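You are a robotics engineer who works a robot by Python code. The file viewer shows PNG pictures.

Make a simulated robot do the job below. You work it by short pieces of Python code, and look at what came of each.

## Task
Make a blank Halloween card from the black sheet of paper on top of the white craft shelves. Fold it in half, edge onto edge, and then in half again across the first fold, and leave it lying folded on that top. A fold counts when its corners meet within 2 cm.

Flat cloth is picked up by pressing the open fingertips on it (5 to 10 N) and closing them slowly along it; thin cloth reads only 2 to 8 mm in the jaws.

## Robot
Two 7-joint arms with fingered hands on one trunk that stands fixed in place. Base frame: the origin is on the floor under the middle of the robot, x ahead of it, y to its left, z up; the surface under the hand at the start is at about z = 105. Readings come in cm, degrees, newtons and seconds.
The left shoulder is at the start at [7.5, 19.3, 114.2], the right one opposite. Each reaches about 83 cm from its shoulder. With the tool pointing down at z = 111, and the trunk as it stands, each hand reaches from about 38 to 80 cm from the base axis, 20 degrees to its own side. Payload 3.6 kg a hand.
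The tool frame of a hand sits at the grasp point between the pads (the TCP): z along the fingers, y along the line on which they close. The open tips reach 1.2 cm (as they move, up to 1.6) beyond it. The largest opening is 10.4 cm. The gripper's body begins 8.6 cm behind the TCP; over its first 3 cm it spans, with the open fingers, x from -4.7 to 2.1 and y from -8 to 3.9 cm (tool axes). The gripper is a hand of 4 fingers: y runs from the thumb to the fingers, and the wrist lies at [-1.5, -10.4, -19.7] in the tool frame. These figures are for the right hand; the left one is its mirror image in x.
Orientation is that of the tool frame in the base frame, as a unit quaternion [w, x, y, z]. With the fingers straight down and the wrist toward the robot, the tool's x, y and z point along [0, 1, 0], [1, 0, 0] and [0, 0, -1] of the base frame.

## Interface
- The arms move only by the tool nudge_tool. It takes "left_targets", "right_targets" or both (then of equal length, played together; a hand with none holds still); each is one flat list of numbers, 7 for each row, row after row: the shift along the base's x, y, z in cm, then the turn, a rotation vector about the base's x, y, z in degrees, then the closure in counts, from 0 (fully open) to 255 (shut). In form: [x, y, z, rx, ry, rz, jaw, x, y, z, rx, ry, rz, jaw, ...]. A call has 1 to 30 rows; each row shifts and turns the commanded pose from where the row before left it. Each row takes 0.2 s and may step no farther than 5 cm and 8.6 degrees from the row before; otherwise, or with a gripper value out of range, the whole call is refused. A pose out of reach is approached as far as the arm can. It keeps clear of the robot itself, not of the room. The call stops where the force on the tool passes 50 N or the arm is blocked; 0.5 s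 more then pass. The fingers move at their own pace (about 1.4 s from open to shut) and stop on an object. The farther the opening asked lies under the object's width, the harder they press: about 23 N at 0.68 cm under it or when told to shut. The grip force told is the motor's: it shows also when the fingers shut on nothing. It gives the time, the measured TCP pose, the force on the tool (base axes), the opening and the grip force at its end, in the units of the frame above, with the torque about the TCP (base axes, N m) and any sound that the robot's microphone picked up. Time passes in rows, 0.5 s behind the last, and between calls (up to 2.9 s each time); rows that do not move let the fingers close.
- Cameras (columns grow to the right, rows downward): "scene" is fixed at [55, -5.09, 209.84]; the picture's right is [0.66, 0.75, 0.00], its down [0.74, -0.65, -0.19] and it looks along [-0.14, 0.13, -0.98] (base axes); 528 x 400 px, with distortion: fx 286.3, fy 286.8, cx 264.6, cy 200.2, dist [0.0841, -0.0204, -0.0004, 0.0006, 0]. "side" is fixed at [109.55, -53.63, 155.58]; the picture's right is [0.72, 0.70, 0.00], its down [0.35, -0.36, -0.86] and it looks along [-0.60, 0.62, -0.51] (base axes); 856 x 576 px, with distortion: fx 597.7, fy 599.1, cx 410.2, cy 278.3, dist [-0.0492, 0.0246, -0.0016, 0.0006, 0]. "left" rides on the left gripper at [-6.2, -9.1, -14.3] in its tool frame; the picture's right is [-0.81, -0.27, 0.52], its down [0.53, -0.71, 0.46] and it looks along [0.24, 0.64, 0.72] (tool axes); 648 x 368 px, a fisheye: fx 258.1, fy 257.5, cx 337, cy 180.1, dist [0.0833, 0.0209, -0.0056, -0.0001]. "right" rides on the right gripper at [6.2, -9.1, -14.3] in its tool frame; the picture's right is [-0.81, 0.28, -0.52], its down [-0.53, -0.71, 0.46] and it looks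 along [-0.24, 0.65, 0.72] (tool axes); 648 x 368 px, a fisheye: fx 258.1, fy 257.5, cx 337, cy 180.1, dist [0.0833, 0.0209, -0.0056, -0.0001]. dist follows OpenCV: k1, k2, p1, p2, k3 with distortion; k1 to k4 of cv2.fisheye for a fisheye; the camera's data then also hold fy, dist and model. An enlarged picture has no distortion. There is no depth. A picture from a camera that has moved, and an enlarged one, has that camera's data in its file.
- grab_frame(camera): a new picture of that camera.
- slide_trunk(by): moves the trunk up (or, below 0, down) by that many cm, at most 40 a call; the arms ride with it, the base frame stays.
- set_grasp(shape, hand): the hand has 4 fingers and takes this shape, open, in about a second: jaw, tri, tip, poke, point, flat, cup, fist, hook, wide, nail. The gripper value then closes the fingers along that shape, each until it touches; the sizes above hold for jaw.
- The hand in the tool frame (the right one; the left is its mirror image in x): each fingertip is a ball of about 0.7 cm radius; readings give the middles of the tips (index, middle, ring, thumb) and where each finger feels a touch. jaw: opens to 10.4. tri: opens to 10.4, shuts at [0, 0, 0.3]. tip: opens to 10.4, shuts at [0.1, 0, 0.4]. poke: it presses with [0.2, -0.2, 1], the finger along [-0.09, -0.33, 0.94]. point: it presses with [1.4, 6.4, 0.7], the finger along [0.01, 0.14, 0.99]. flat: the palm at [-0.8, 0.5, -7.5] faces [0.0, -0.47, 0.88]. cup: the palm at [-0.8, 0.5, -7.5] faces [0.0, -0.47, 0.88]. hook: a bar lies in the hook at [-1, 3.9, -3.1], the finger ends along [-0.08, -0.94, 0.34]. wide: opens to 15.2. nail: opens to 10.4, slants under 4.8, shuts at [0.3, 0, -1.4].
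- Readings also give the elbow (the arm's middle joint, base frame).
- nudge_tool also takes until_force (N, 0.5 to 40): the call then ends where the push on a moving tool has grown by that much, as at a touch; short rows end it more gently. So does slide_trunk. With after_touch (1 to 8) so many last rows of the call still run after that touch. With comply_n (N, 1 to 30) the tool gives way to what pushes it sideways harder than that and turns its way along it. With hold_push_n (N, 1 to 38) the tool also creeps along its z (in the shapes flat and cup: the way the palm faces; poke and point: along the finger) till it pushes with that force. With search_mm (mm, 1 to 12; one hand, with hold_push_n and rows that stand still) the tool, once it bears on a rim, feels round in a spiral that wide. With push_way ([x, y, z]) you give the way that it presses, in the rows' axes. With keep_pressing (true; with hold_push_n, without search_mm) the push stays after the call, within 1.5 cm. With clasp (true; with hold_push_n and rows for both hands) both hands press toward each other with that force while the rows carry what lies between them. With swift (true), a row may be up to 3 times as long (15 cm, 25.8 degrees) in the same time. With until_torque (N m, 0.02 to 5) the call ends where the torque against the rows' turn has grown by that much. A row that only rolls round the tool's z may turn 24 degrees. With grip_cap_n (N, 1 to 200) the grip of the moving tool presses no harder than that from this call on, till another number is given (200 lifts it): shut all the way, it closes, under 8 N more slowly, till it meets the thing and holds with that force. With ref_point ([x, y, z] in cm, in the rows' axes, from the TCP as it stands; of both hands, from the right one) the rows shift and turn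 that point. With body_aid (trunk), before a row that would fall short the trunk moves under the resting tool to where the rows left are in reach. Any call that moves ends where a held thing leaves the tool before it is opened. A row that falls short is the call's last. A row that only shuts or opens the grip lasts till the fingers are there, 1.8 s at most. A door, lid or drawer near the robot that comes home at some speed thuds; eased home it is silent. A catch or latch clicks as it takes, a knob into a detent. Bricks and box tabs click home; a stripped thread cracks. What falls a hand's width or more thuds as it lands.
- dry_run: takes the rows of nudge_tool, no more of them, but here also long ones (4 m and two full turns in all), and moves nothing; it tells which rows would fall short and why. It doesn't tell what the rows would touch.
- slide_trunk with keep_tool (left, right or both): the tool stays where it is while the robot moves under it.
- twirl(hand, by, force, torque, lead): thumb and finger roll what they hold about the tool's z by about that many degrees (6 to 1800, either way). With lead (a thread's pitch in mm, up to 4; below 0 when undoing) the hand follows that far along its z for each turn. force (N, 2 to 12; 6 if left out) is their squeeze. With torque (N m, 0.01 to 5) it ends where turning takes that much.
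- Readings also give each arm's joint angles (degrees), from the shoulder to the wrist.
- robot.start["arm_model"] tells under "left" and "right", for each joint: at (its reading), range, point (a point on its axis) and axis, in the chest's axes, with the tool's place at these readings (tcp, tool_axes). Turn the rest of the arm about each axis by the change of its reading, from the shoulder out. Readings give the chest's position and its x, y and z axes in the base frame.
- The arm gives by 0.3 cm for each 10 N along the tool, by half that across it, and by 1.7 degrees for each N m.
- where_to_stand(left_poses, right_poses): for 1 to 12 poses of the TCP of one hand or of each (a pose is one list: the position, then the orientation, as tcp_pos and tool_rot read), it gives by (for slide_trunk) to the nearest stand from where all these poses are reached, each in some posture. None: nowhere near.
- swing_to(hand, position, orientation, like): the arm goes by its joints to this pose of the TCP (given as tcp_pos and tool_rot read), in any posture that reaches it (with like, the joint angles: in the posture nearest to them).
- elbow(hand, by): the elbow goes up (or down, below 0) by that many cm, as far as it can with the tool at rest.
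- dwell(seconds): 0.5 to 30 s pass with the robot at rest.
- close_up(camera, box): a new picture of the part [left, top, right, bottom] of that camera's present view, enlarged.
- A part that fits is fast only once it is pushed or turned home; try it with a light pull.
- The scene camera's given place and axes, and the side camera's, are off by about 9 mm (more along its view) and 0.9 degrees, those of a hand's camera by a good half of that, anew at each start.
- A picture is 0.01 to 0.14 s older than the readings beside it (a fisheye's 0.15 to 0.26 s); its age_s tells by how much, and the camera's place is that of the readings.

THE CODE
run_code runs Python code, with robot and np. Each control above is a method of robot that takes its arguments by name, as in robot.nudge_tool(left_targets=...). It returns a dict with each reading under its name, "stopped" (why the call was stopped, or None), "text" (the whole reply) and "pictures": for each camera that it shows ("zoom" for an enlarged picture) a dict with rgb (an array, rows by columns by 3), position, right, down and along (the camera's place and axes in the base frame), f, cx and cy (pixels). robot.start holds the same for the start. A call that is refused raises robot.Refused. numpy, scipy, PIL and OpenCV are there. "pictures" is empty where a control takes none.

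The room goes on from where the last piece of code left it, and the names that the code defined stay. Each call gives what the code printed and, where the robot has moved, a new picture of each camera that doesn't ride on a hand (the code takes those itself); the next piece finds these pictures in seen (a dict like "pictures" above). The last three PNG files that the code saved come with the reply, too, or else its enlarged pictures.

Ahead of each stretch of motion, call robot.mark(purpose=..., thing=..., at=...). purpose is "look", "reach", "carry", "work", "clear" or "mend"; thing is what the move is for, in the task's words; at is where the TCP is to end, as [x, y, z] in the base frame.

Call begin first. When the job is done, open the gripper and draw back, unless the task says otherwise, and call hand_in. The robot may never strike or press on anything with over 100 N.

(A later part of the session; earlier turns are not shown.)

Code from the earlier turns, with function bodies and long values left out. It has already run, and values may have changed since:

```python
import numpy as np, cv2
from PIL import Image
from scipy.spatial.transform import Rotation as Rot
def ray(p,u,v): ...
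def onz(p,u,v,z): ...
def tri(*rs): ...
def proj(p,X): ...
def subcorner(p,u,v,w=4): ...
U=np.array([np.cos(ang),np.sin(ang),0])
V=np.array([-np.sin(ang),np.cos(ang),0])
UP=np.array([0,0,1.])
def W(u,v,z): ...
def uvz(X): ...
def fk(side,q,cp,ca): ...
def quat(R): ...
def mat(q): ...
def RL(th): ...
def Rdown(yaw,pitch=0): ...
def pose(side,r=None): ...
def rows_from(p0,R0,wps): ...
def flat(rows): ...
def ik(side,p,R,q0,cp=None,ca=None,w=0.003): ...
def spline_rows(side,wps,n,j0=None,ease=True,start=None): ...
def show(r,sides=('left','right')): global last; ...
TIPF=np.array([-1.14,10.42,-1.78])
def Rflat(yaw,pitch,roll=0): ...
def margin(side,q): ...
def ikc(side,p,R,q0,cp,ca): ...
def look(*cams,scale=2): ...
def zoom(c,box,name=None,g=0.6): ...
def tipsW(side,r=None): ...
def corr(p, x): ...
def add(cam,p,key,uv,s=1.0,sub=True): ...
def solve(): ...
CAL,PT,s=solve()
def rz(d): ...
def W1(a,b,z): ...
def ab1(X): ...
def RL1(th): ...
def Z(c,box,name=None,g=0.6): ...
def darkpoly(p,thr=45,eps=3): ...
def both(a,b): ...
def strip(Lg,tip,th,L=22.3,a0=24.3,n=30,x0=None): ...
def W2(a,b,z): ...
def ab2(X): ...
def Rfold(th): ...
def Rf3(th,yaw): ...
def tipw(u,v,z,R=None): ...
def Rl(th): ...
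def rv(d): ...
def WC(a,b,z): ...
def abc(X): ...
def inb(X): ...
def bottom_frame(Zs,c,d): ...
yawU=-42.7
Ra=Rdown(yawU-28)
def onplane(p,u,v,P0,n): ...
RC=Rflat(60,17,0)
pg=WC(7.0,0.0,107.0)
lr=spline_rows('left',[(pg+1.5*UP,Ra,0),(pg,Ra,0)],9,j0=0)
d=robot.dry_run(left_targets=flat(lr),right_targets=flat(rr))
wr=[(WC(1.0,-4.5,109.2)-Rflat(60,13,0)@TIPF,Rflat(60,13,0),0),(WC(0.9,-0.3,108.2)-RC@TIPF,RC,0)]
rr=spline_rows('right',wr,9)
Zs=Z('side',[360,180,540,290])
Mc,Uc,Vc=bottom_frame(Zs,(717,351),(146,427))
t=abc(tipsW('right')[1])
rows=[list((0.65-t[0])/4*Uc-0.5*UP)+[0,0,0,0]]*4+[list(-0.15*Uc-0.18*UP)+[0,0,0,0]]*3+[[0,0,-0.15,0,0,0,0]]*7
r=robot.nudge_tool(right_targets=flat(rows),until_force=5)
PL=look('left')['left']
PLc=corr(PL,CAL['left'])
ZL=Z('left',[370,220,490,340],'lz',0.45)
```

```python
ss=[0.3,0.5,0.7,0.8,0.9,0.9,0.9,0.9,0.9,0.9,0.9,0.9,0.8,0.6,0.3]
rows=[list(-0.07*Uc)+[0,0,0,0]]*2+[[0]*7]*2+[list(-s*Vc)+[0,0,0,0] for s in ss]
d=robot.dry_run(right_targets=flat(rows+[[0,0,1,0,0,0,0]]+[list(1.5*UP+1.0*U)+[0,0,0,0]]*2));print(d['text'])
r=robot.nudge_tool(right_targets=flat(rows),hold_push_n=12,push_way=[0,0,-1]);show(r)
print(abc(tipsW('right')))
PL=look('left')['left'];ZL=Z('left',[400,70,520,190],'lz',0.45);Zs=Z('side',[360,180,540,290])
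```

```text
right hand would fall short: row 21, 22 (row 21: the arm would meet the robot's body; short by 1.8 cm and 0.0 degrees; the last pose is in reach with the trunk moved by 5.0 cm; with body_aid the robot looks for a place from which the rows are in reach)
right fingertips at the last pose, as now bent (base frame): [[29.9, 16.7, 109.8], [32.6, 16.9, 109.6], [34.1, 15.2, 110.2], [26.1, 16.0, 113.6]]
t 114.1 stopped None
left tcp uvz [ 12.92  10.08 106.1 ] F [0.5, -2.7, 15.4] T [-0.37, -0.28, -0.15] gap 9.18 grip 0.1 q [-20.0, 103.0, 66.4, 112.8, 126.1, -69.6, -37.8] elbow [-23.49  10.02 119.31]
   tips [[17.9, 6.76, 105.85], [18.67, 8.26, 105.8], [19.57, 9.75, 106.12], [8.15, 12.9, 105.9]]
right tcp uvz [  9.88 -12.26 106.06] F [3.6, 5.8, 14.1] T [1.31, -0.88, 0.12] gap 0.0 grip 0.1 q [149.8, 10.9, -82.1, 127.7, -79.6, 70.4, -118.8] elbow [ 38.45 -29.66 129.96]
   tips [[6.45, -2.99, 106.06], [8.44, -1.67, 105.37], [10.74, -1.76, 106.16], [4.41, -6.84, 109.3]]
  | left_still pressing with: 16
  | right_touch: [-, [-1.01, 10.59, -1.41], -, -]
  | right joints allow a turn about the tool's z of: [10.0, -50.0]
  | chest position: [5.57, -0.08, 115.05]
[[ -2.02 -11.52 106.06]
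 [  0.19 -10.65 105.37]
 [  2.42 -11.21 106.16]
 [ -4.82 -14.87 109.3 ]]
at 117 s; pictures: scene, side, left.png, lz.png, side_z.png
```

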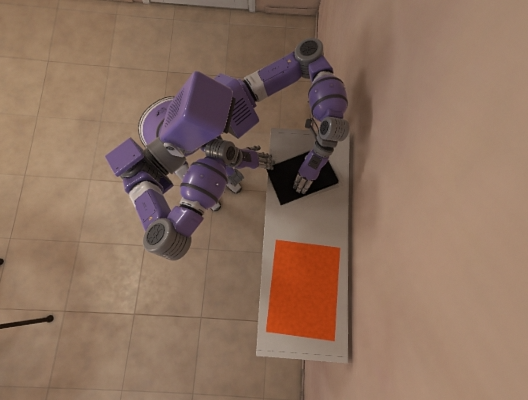

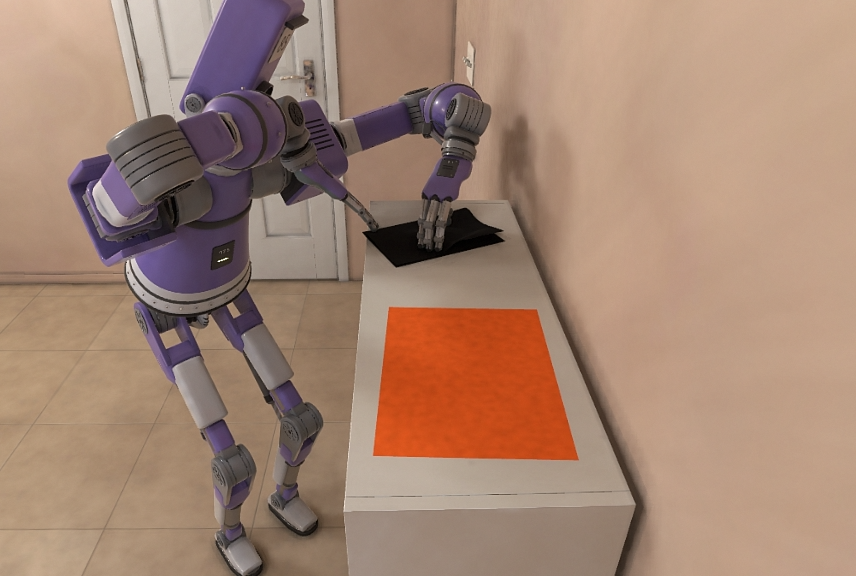

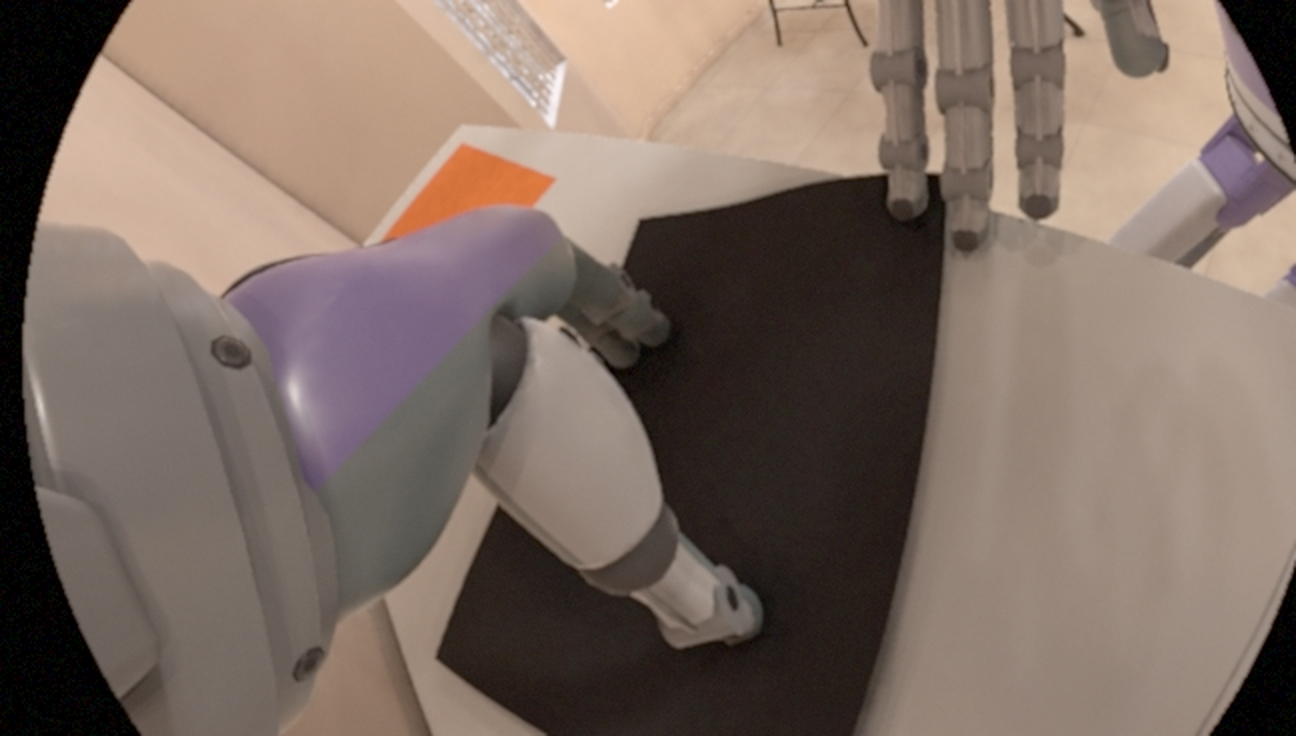

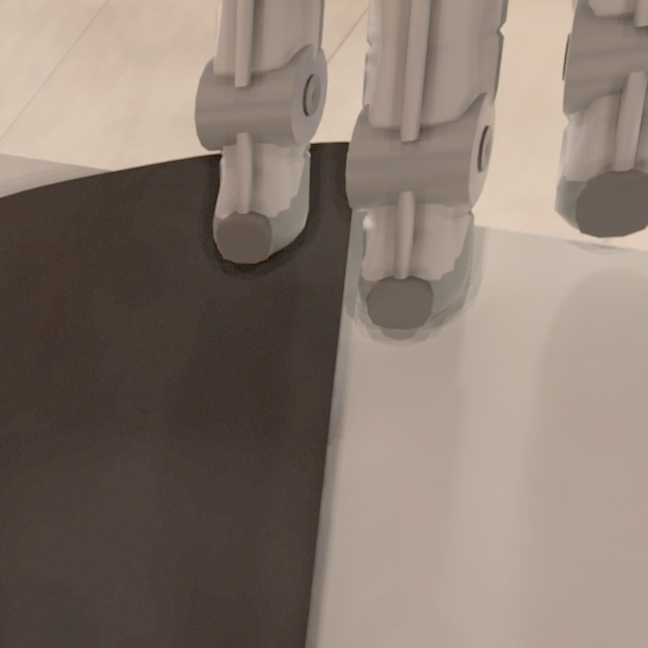

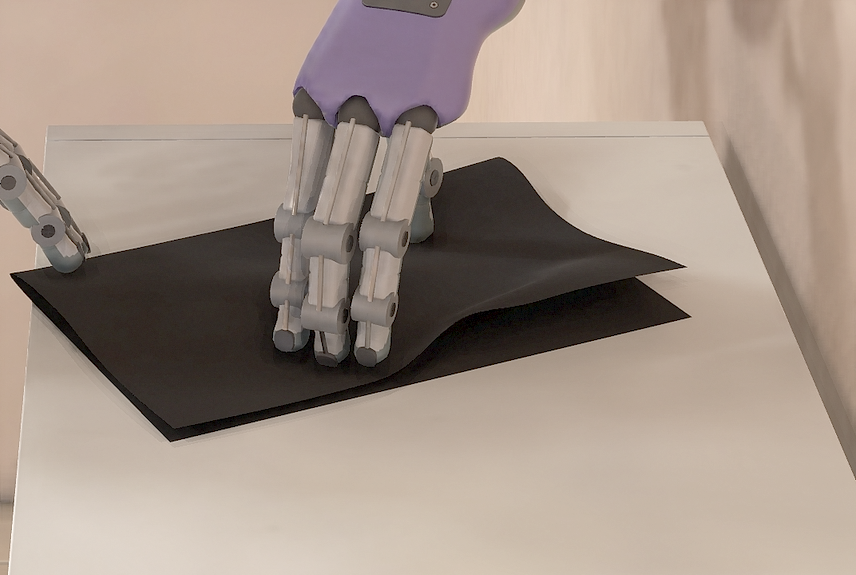

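```python
rows=[list(0.5*UP+0.2*Vc)+[0,0,0,0],list(0.9*UP+0.4*Vc)+[0,0,0,0],list(1.2*UP+0.7*Vc-0.2*U)+[0,0,0,0],list(1.0*UP+0.7*Vc-0.3*U)+[0,0,0,0],list(0.5*UP+0.4*Vc-0.2*U)+[0,0,0,0]]
d=robot.dry_run(right_targets=flat(rows));print(d['text'])
robot.mark(purpose='clear',thing='folded black sheet',at=[float(x) for x in pose('right')[0]+np.array(rows)[:,:3].sum(0)])
r=robot.nudge_tool(right_targets=flat(rows));show(r)
PL=look('left')['left'];PLc=corr(PL,CAL['left']);Zs=Z('side',[350,180,530,290]);Zc=Z('scene',[255,138,355,213],'sc',0.4)
```

```text
every row is in reach
right fingertips at the last pose, as now bent (base frame): [[29.6, 21.4, 109.0], [31.8, 20.8, 108.2], [33.3, 19.1, 108.9], [25.4, 19.9, 112.3]]
t 121.4 stopped None
left tcp uvz [ 12.9   10.07 106.13] F [0.4, -1.5, 15.3] T [-0.38, -0.22, -0.1] gap 9.2 grip 0.1 q [-19.9, 103.0, 66.5, 112.8, 126.2, -69.7, -37.9] elbow [-23.86   9.83 119.25]
   tips [[17.88, 6.73, 105.89], [18.65, 8.24, 105.84], [19.55, 9.72, 106.16], [7.94, 12.59, 105.78]]
right tcp uvz [  8.84 -10.44 109.42] F [-0.3, 0.0, -0.1] T [-0.01, 0.03, -0.03] gap 0.0 grip 0.0 q [151.4, 6.2, -79.0, 117.1, -72.4, 75.8, -124.6] elbow [ 36.56 -28.4  130.91]
   tips [[5.41, -0.85, 109.07], [7.46, 0.27, 108.18], [9.71, 0.05, 108.9], [3.34, -4.83, 112.26]]
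  | left_still pressing with: 16
  | right joints allow a turn about the tool's z of: [0.0, -40.0]
  | chest position: [5.57, -0.1, 115.05]
at 124 s; pictures: scene, side, left.png, side_z.png, sc.png
```

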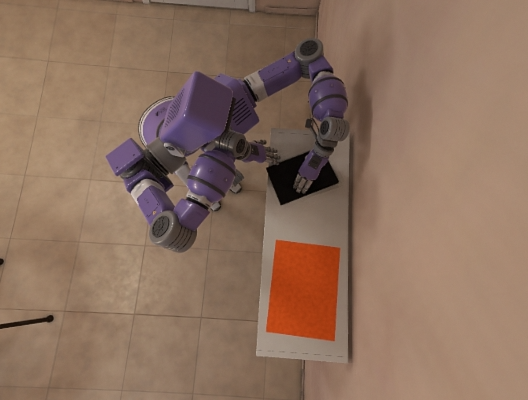

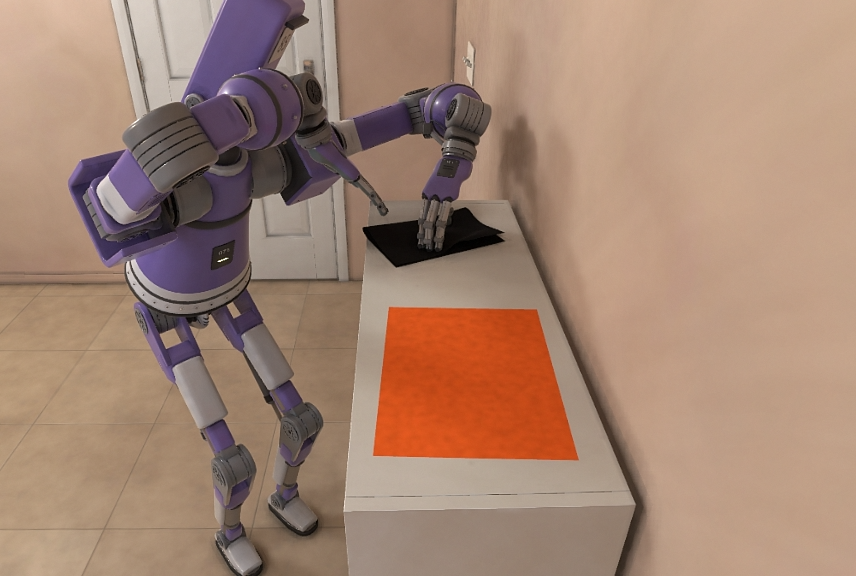

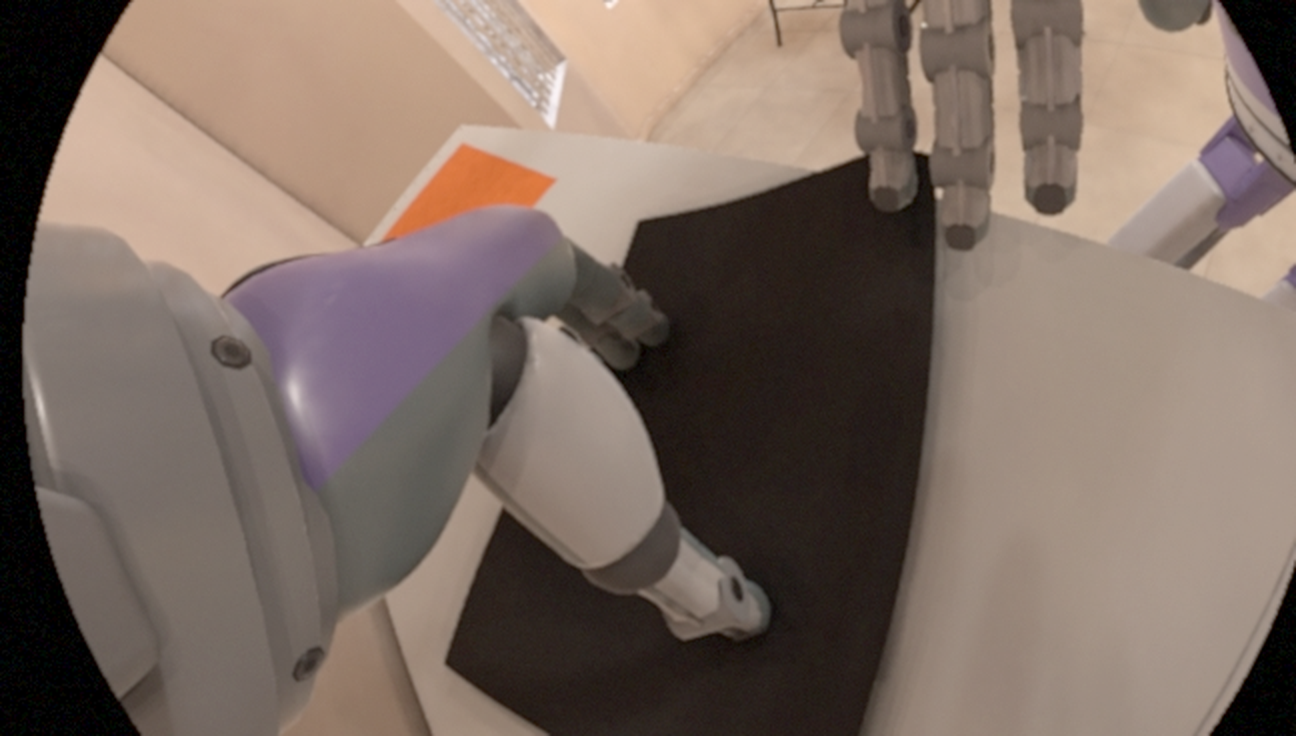

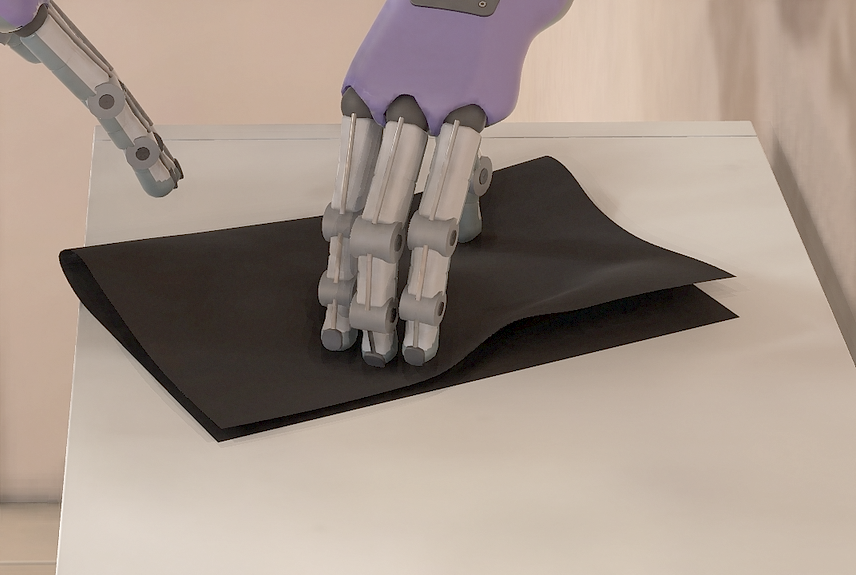

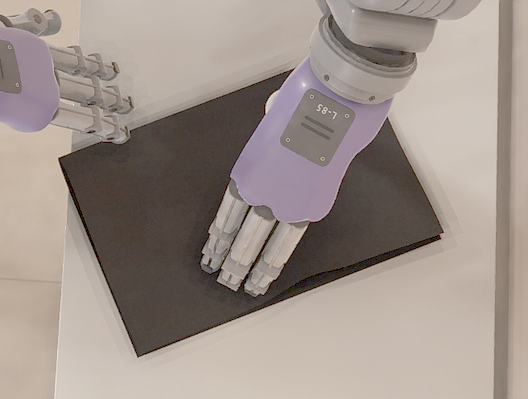

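```python
Mc,Uc,Vc=bottom_frame(Zs,(739,317),(219,442))
S1=Z('side',[355,200,475,250],'s1',0.45)
g=cv2.GaussianBlur(S1['rgb'].max(2),(3,3),0)
out=[]
for u in range(50,830,30):
    col=np.where(g[:,u]<45)[0]
    if len(col): out.append((u,int(col[0]),abc(onplane(S1,u,col[0],WC(0.2,0,0),Uc))[1:].round(2).tolist()))
print(out)
print([abc(onz(PLc,u/2,v/2,z)).round(2).tolist() for u,v,z in [(929,157,106.3),(936,250,106),(932,350,105.6),(920,470,105.5),(900,590,105.5),(865,720,105.5)]])
print(abc(tipsW('left')))
ZL=Z('left',[400,60,530,368],'lz',0.7)
```

```text
C [ 15.7   22.66 105.02] D [ 24.57   1.55 105.02] yaw vs U 22.79209792174693
[(80, 299, [-10.61, 106.27]), (110, 295, [-9.73, 106.2]), (140, 291, [-8.85, 106.13]), (170, 152, [-7.85, 110.03]), (200, 130, [-6.95, 110.5]), (230, 171, [-6.1, 109.14]), (260, 277, [-5.25, 105.8]), (290, 273, [-4.34, 105.74]), (320, 269, [-3.42, 105.67]), (350, 264, [-2.49, 105.63]), (380, 260, [-1.56, 105.56]), (410, 256, [-0.62, 105.49]), (440, 252, [0.32, 105.42]), (470, 424, [1.33, 99.76]), (500, 71, [2.15, 110.53]), (530, 116, [3.12, 109.01]), (560, 73, [4.05, 110.13]), (590, 84, [5.02, 109.62]), (620, 397, [6.3, 99.52]), (650, 90, [6.97, 109.08]), (680, 86, [7.95, 109.02]), (710, 182, [9.07, 105.84]), (740, 173, [10.07, 105.92]), (770, 164, [11.07, 106.01]), (800, 169, [12.11, 105.65])]
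[[0.37, -11.48, 106.3], [0.03, -7.21, 106.0], [-0.02, -3.64, 105.6], [-0.1, 0.14, 105.5], [-0.14, 3.49, 105.5], [-0.04, 6.97, 105.5]]
[[ 11.14  -4.08 105.89]
 [ 12.43  -2.99 105.84]
 [ 13.84  -1.97 106.16]
 [  4.24   5.17 105.78]]
at 127 s; pictures: s1.png, lz.png
```

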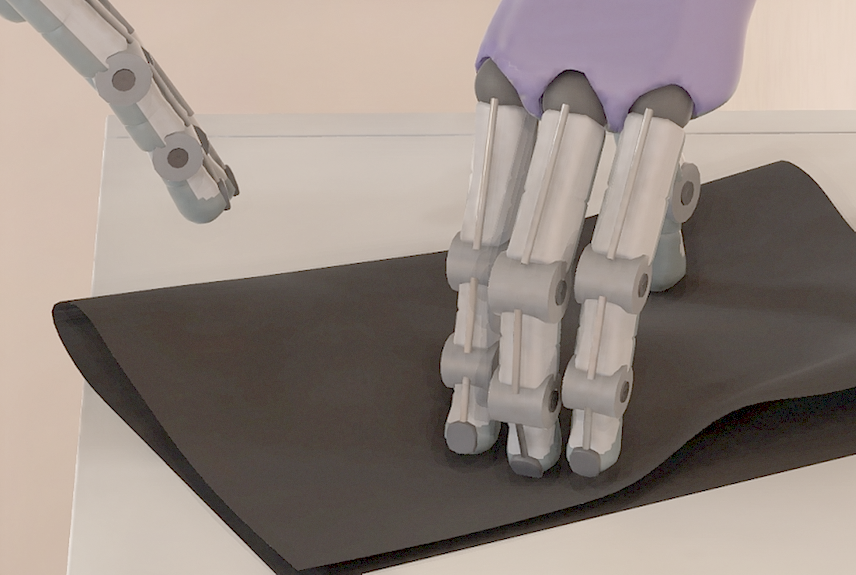

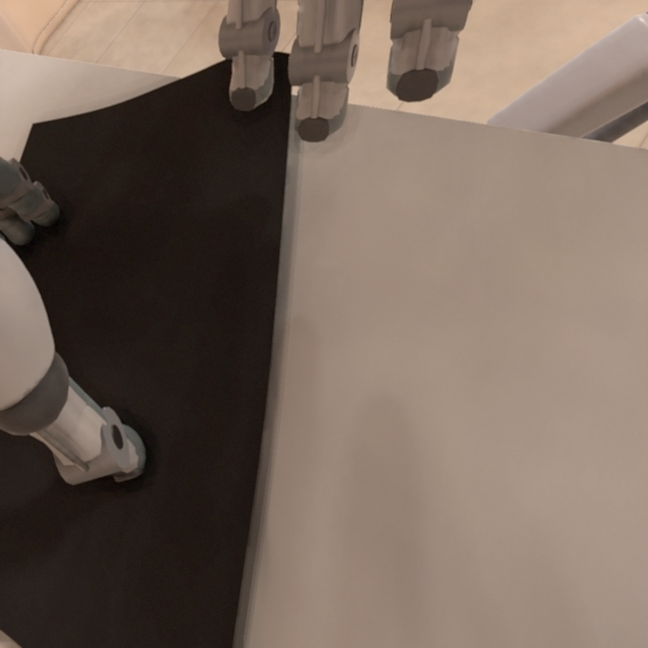

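```python
pL,RLc=pose('left')
cen0=WC(7.65,0,0);cen1=W(8.0,12.1,0);dy=178.2-np.degrees(np.arctan2(Vc@V,Vc@U));print('turn',dy,'centre',uvz(cen0))
n=18;s=np.linspace(0,1,n+1);s=0.5*s+0.5*(1-np.cos(np.pi*s))/2
tilt=Rot.from_rotvec(-np.radians(1.5)*RLc[:,0]).as_matrix()
print('thumb change',((tilt@RLc-RLc)@np.array([0,-5.9,0.2])))
tw=[(pL,tilt@RLc,0)]+[(cen0+(cen1-cen0)*k+rz(dy*k)@(pL-cen0),rz(dy*k)@tilt@RLc,0) for k in s[1:]]
lr=rows_from(pL,RLc,tw)
d=robot.dry_run(left_targets=flat(lr));print(d['text'])
if d['text'].startswith('every row') and ((tilt@RLc-RLc)@np.array([0,-5.9,0.2]))[2]<0:
    robot.mark(purpose='carry',thing='folded black sheet: turn it for the second fold',at=[float(x) for x in tw[-1][0]])
    r=robot.nudge_tool(left_targets=flat(lr),hold_push_n=9,push_way=[0,0,-1]);show(r)
    PL=look('left')['left'];PLc=corr(PL,CAL['left']);Zs=Z('side',[360,180,540,290]);Zc=Z('scene',[255,118,365,208],'sc',0.4)
```

```text
turn 65.40790207825306 centre [13.08  9.14  0.  ]
thumb change [ 0.   -0.01 -0.15]
every row is in reach
left fingertips at the last pose, as now bent (base frame): [[45.5, 29.0, 105.1], [45.7, 30.7, 105.0], [45.9, 32.4, 105.3], [34.1, 30.6, 105.0]]
t 133.8 stopped None
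left tcp uvz [  6.92  12.55 106.17] F [2.0, -0.7, 9.7] T [0.05, 0.25, -0.07] gap 8.97 grip 0.2 q [-8.8, 87.3, 67.4, 136.2, 85.2, -81.3, 39.0] elbow [-29.51   6.59 114.15]
   tips [[12.04, 15.66, 105.97], [11.02, 17.01, 106.0], [10.02, 18.44, 106.21], [2.64, 9.07, 105.97]]
right tcp uvz [  8.88 -10.41 109.54] F [0.3, 0.4, 0.9] T [0.02, -0.02, -0.02] gap 0.0 grip 0.1 q [151.4, 6.3, -78.9, 117.1, -72.4, 75.9, -124.7] elbow [ 36.56 -28.4  130.91]
   tips [[5.45, -0.82, 109.19], [7.5, 0.3, 108.3], [9.74, 0.08, 109.02], [3.38, -4.8, 112.38]]
  | left joints allow a turn about the tool's z of: [210.0, -140.0]
  | chest position: [5.75, -0.09, 115.13]
at 137 s; pictures: scene, side, left.png, side_z.png, sc.png
```

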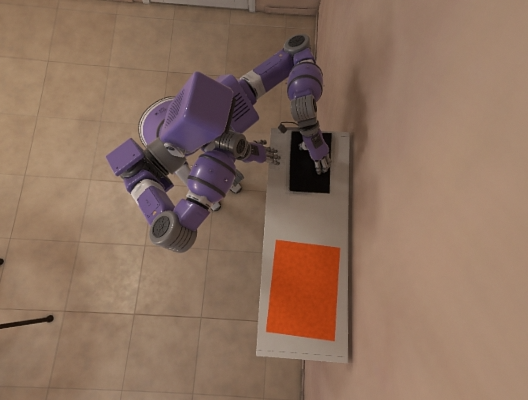

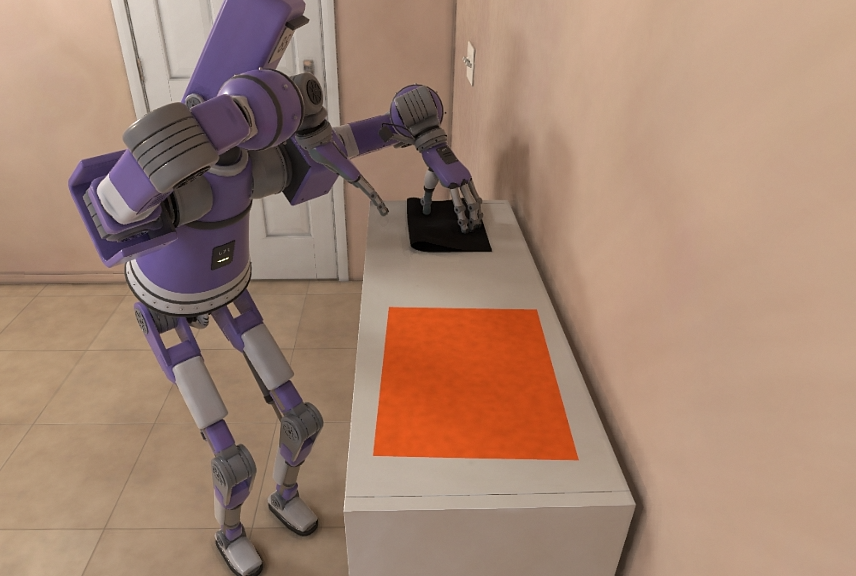

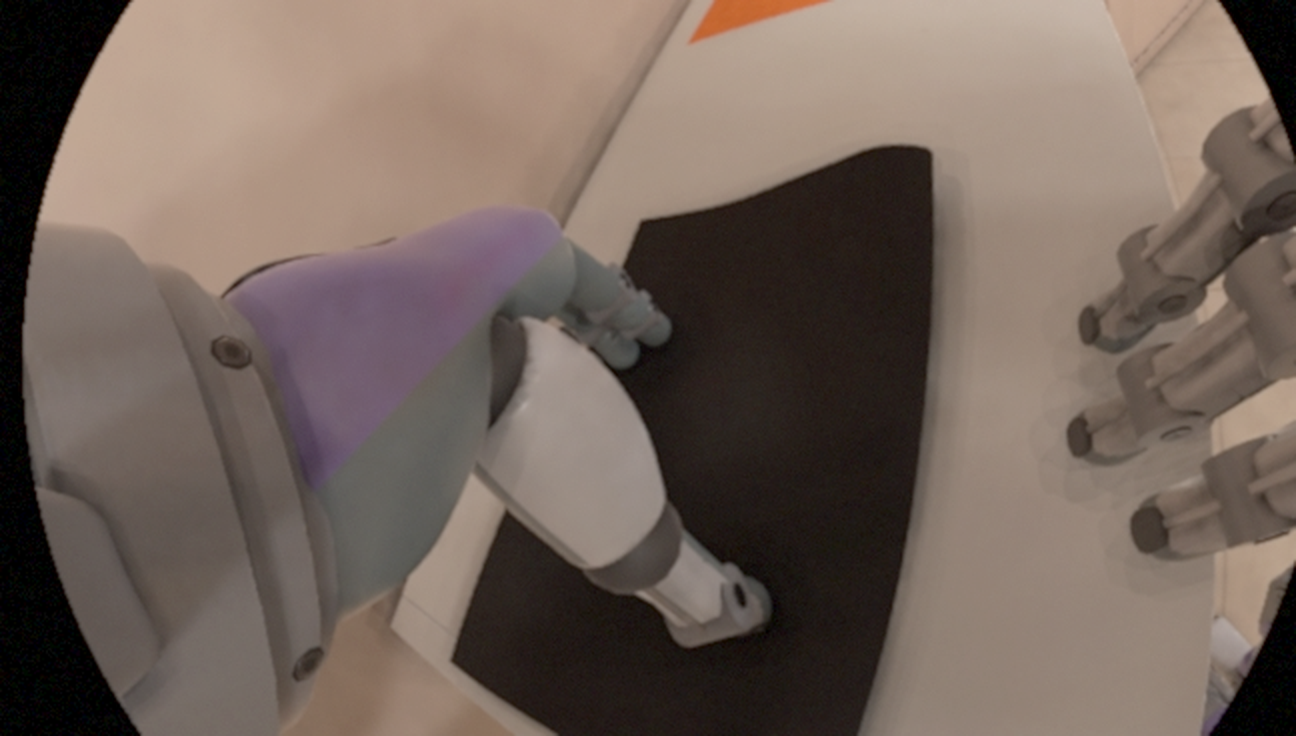

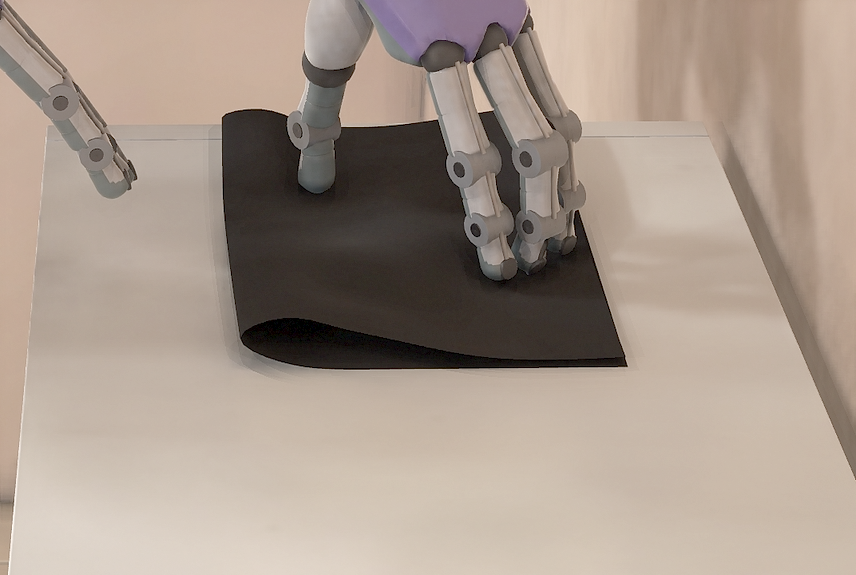

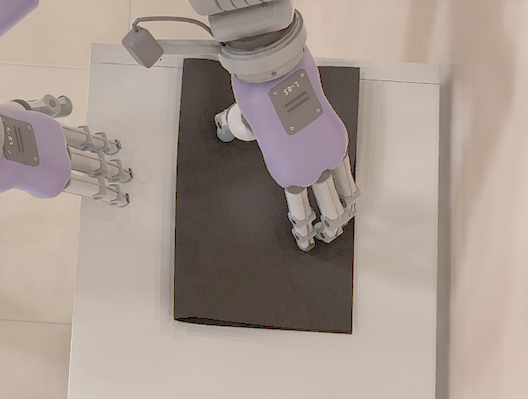

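```python
S1=Z('side',[400,228,460,268],'s1',0.45)
Dn=onz(Zs,*subcorner(Zs,627,366),105.02);print(uvz(Dn),uvz(onz(Zc,352,334,105.02)),uvz(onz(Zc,360,67,106)),uvz(onz(Zc,174,319,106.2)),uvz(onz(Zc,184,58,106.2)))
PR=look('right')['right'];ZR=Z('right',[330,20,480,170],'rz',0.45)
```

```text
[ 19.74  19.35 105.02] [ 19.69  19.41 105.02] [ -3.37  20.2  106.  ] [ 19.06   4.59 106.2 ] [ -3.73   5.19 106.2 ]
at 141 s; pictures: s1.png, right.png, rz.png
```

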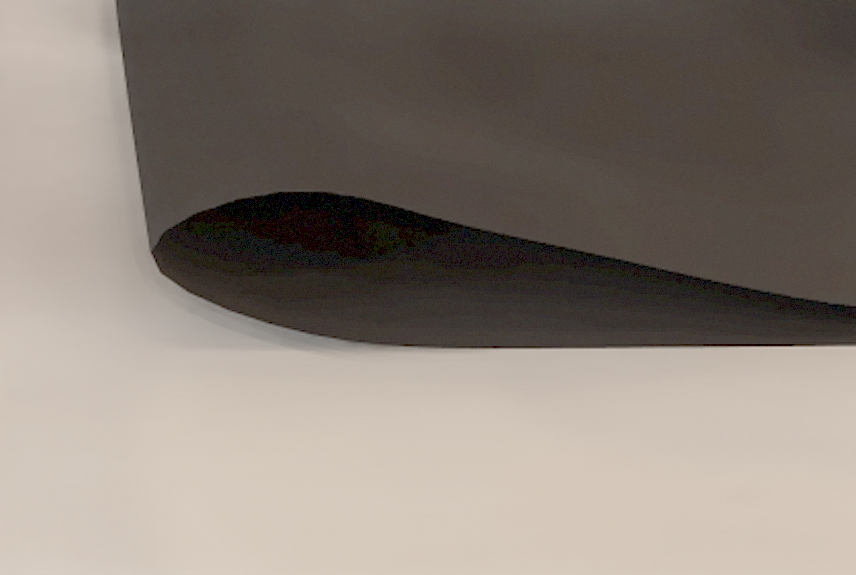

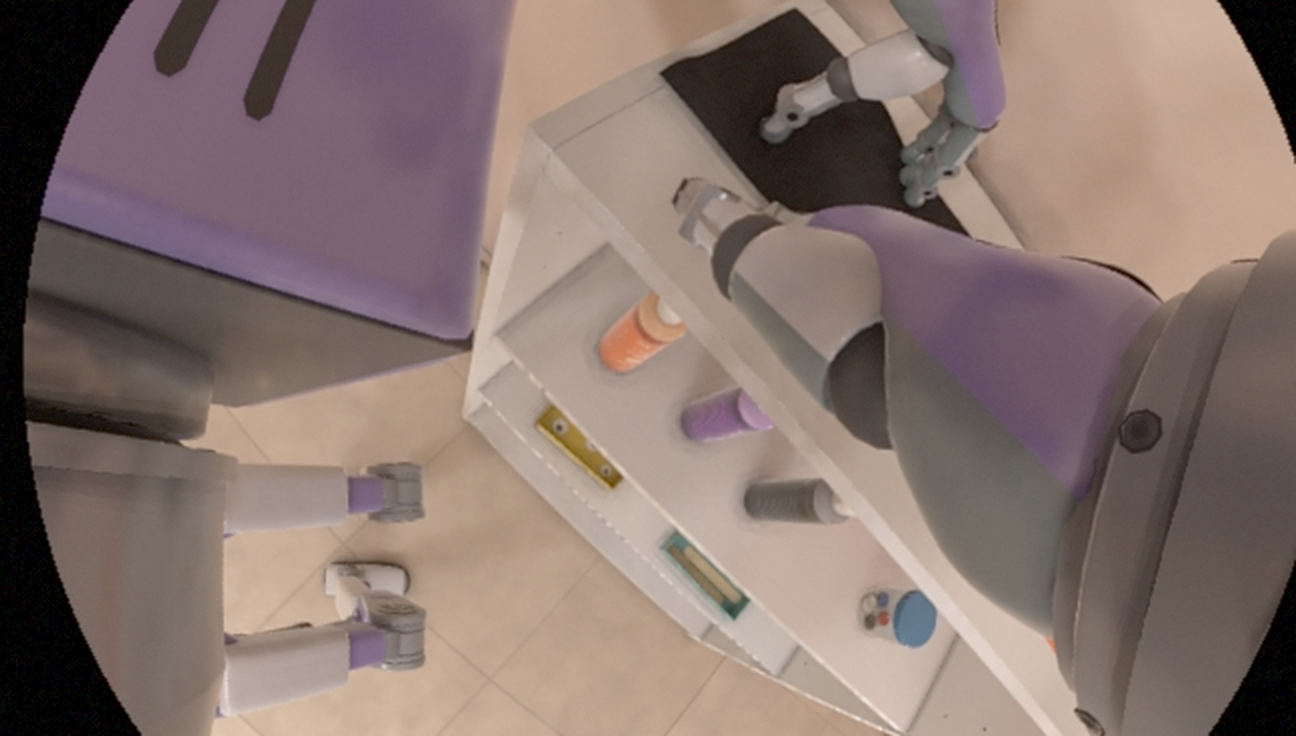

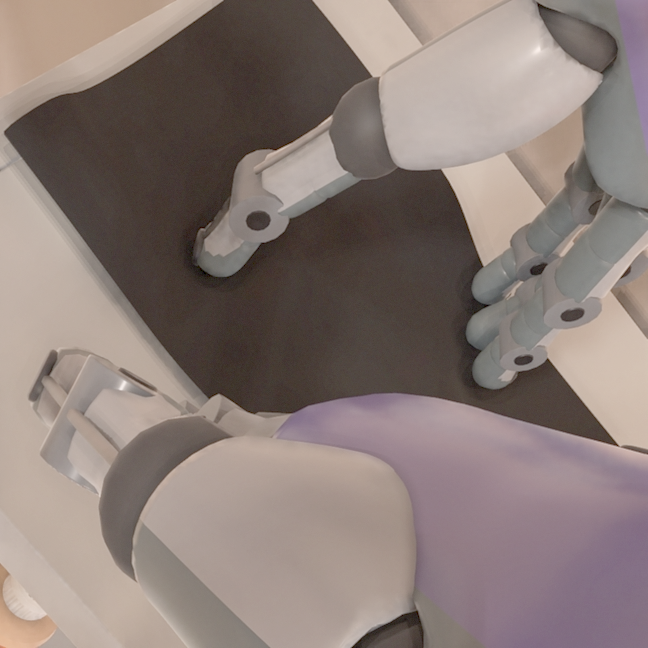

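```python
pL,RLc=pose('left')
wl=[(pL+2.5*UP,RLc,0),(pL+5.5*UP-2*U,Rdown(yawU+22),0)]
lr=spline_rows('left',wl,7,j0=0)
robot.mark(purpose='clear',thing='folded black sheet',at=[float(x) for x in wl[-1][0]])
r=robot.nudge_tool(left_targets=flat(lr));show(r)
PL=look('left')['left'];PLc=corr(PL,CAL['left']);Zs=Z('side',[390,185,510,270],g=0.45);PR=look('right')['right'];PRc=corr(PR,CAL['right'])
```

```text
t 143.0 stopped None
left tcp uvz [  5.    12.54 111.15] F [-0.1, 0.0, 0.3] T [0.0, 0.03, 0.0] gap 9.55 grip 0.0 q [-2.6, 87.8, 71.3, 126.8, 101.0, -86.0, 18.1] elbow [-29.04   6.57 114.82]
   tips [[10.73, 14.28, 110.83], [10.02, 15.9, 110.75], [9.48, 17.47, 111.07], [-0.47, 10.29, 110.99]]
right tcp uvz [  8.91 -10.33 109.43] F [-0.1, 0.0, -0.2] T [0.0, -0.01, 0.0] gap 0.0 grip 0.0 q [151.4, 6.2, -79.0, 117.1, -72.4, 75.9, -124.7] elbow [ 36.56 -28.4  130.91]
   tips [[5.47, -0.74, 109.08], [7.52, 0.38, 108.19], [9.77, 0.16, 108.91], [3.4, -4.72, 112.27]]
  | left joints allow a turn about the tool's z of: [180.0, -160.0]
  | chest position: [5.78, -0.05, 115.12]
at 146 s; pictures: scene, side, left.png, side_z.png, right.png
```

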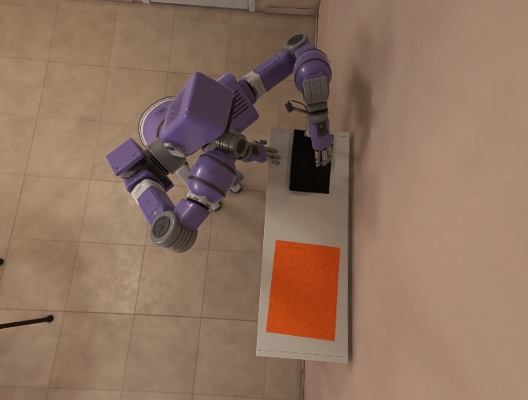

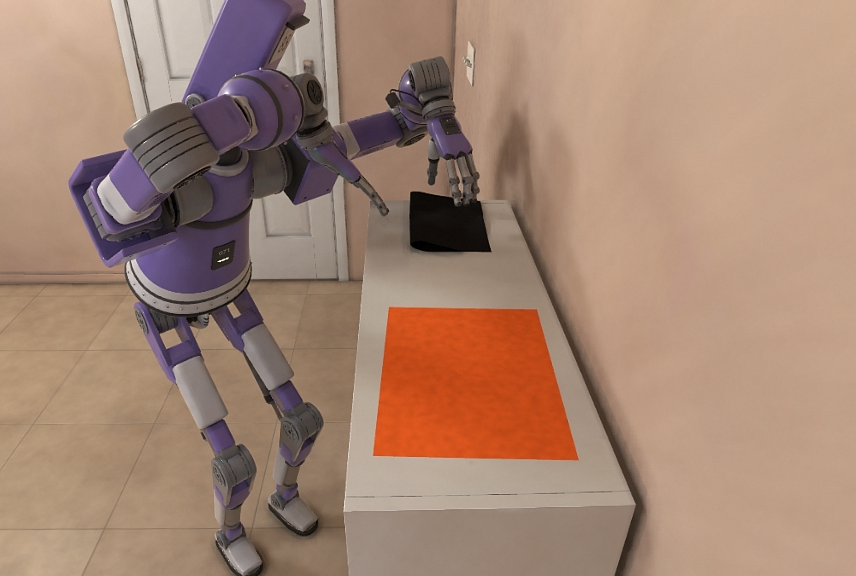

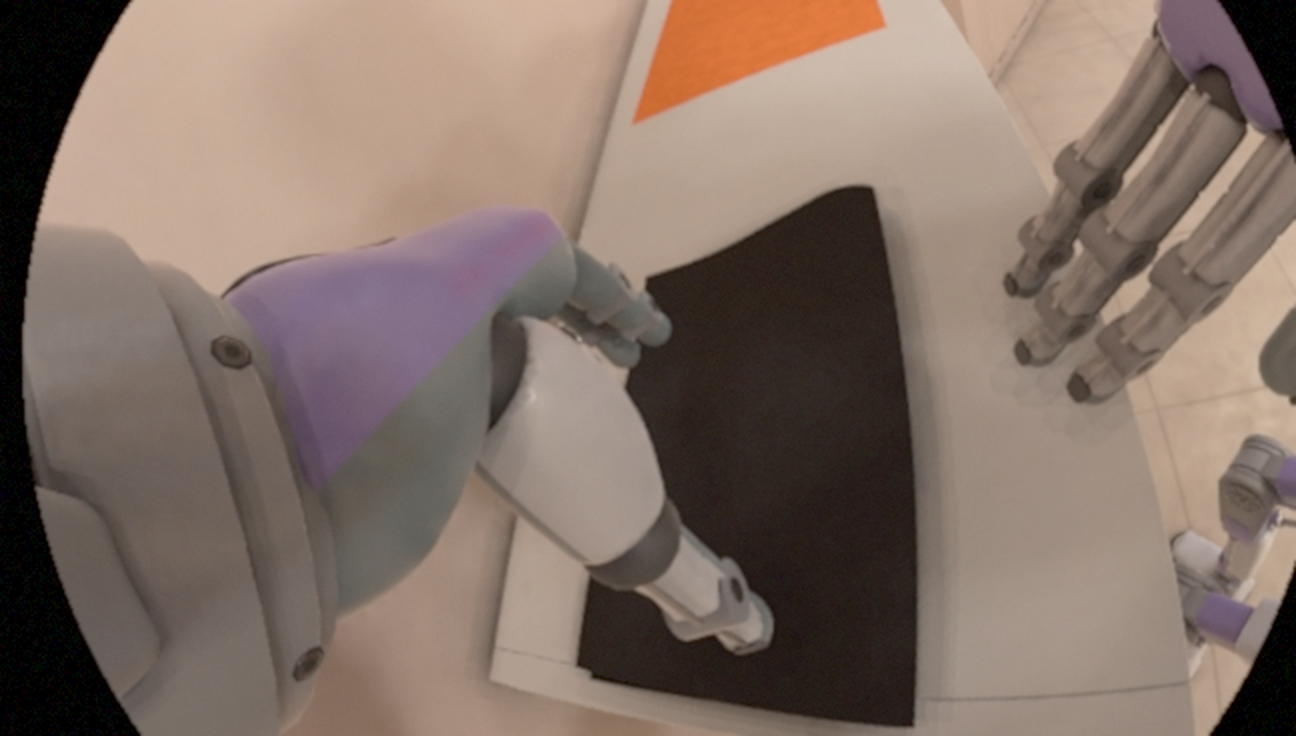

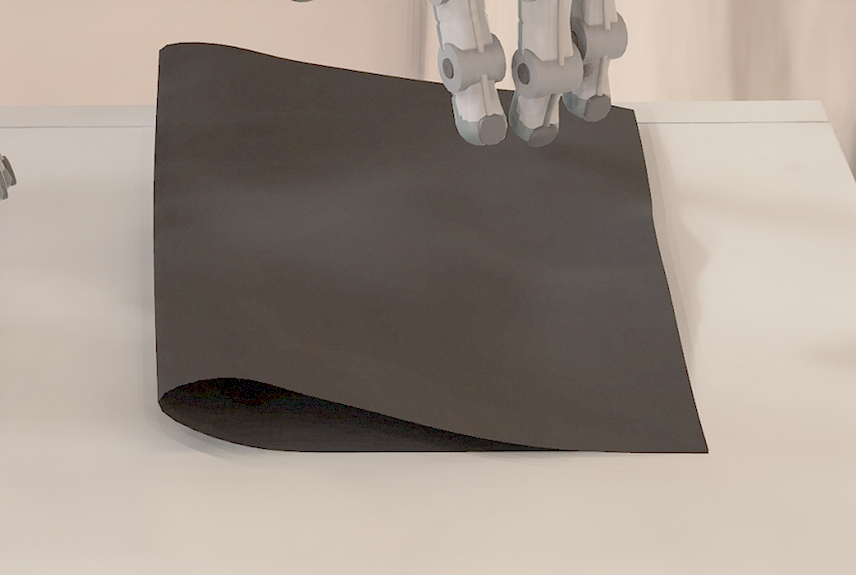

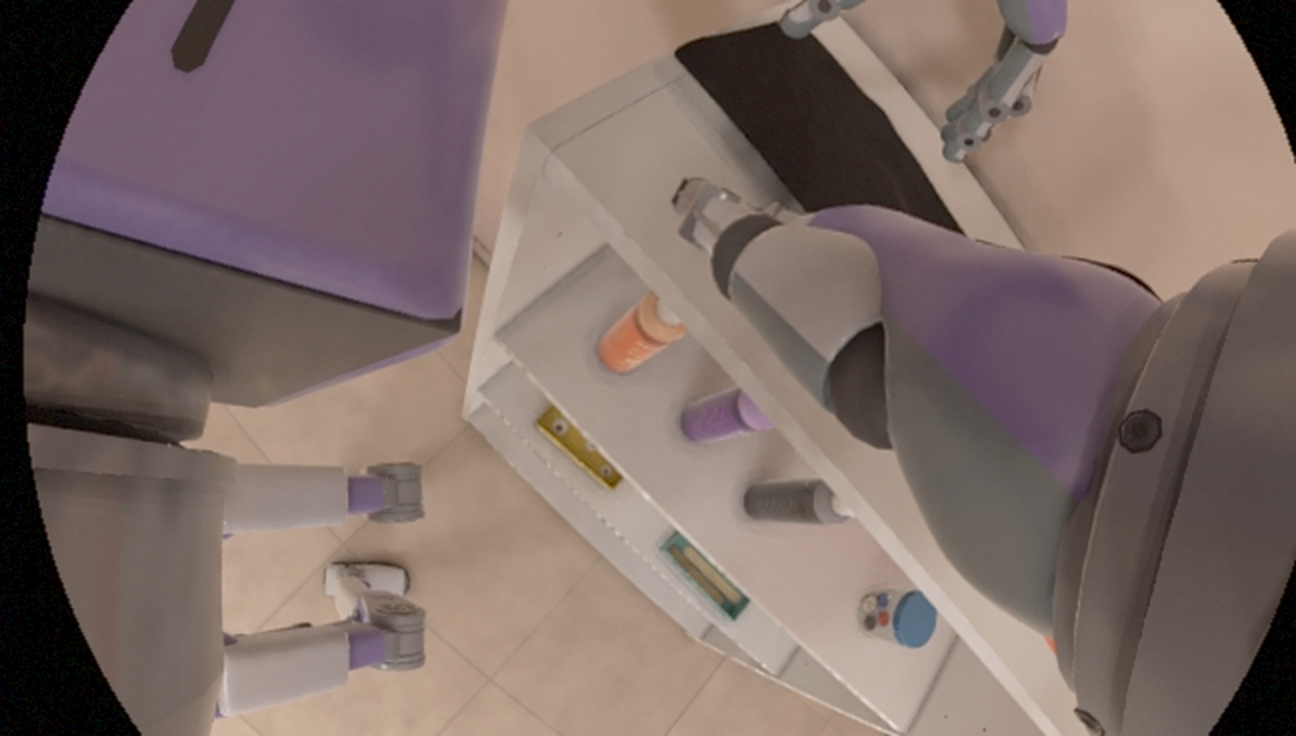

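```python
def edgepts(p,pts,n=6):
    # refine given points onto the dark/bright edge, along image x
    g=p['rgb'].astype(float).mean(2);out=[]
    for u,v in pts:
        v=int(round(v));u=int(round(u));seg=g[v,u-n:u+n+1];mid=(seg.max()+seg.min())/2
        k=[i for i in range(len(seg)-1) if (seg[i]-mid)*(seg[i+1]-mid)<=0][0]
        out.append((u-n+k+(mid-seg[k])/(seg[k+1]-seg[k]),v))
    return out
eL=edgepts(PLc,[(np.interp(v,[95,150,200,250,300,358],[437,448,454,458,459,457]),v) for v in range(96,360,6)])
raysL=[ray(PLc,*e) for e in eL]
def hit(cam,e):
    best=None
    for z in np.arange(105,108.5,0.02):
        X=np.array([uvz(o+d*(z-o[2])/d[2]) for o,d in raysL]);Y=uvz(onz(cam,*e,z))
        o=np.argsort(X[:,0]);err=abs(np.interp(Y[0],X[o,0],X[o,1])-Y[1])
        if best is None or err<best[0]: best=(err,Y)
    return best[1]
eR=edgepts(PRc,[(np.interp(v,[30,60,100],[339,361,396]),v) for v in range(30,104,8)])
print(np.array([hit(PRc,e) for e in eR]))
print('right apex',uvz(tri(ray(PLc,874/2,188/2),ray(Zs,158,403))[0]),'left apex',uvz(tri(ray(PLc,914/2,726/2),ray(PRc,675/2,54/2))[0]))
print('B/C',uvz(onz(PLc,578/2,665/2,105.05)),uvz(onz(PLc,591/2,678/2,105.5)),'D',uvz(onz(Zs,708,452,105.02)))
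Zc=Z('scene',[270,118,350,200],'sc',0.35);ZR=Z('right',[325,5,485,125],'rz',0.4)
```

```text
[[ -3.12   5.56 107.44]
 [ -1.96   5.46 107.44]
 [ -0.81   5.35 107.46]
 [  0.3    5.23 107.46]
 [  1.33   5.16 107.36]
 [  2.44   5.07 107.38]
 [  3.53   4.96 107.4 ]
 [  4.55   4.89 107.32]
 [  5.59   4.84 107.24]
 [  6.72   4.76 107.34]]
right apex [ 19.     4.3  106.56] left apex [ -3.67   5.66 107.53]
B/C [ -2.8   20.95 105.05] [ -3.27  19.71 105.5 ] D [ 19.82  19.2  105.02]
at 149 s; pictures: sc.png, rz.png
```

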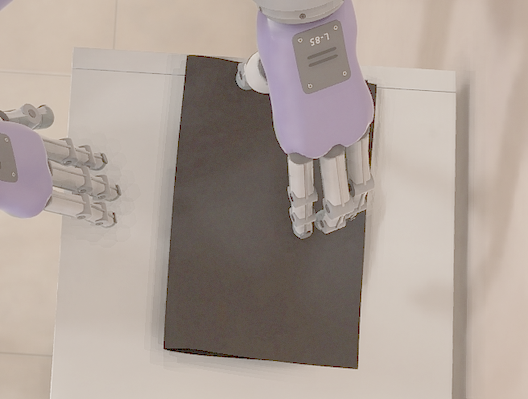

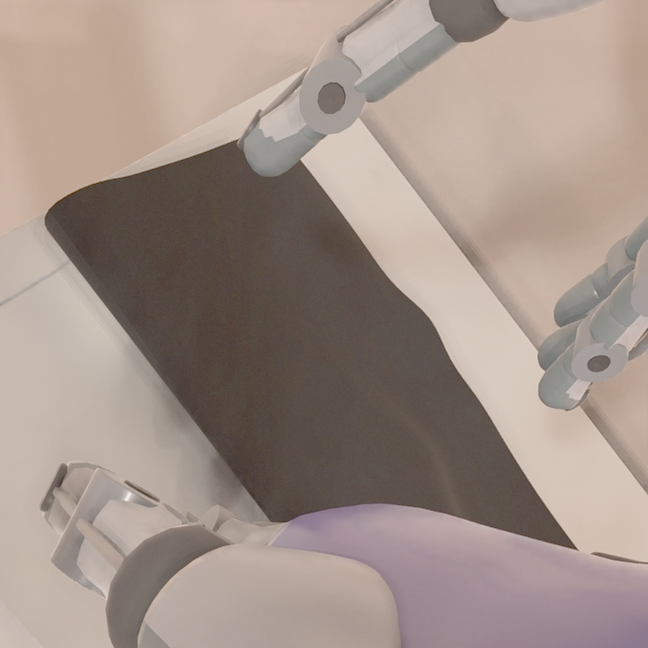

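```python
def dark(c,box,name,n=6,lo=8,hi=50):
    ims=[robot.close_up(camera=c,box=box)['pictures']['zoom'] for _ in range(n)]
    a=np.mean([i['rgb'].astype(float).mean(2) for i in ims],0);a=cv2.GaussianBlur(a,(0,0),1.0)
    m=a<60;l,h=np.percentile(a[m],[1,97])
    o=np.where(m,np.clip((a-l)/(h-l),0,1)*230,255*np.clip(a/200,0,1)**1.5)
    Image.fromarray(o.astype(np.uint8)).save(name+'.png');return corr(ims[0],CAL[c])
DL=dark('left',[270,80,500,368],'dl',3);DR=dark('right',[330,5,480,125],'dr',3);DS=dark('side',[395,183,500,258],'ds',3)
```

```text
at 155 s; pictures: dl.png, dr.png, ds.png
```

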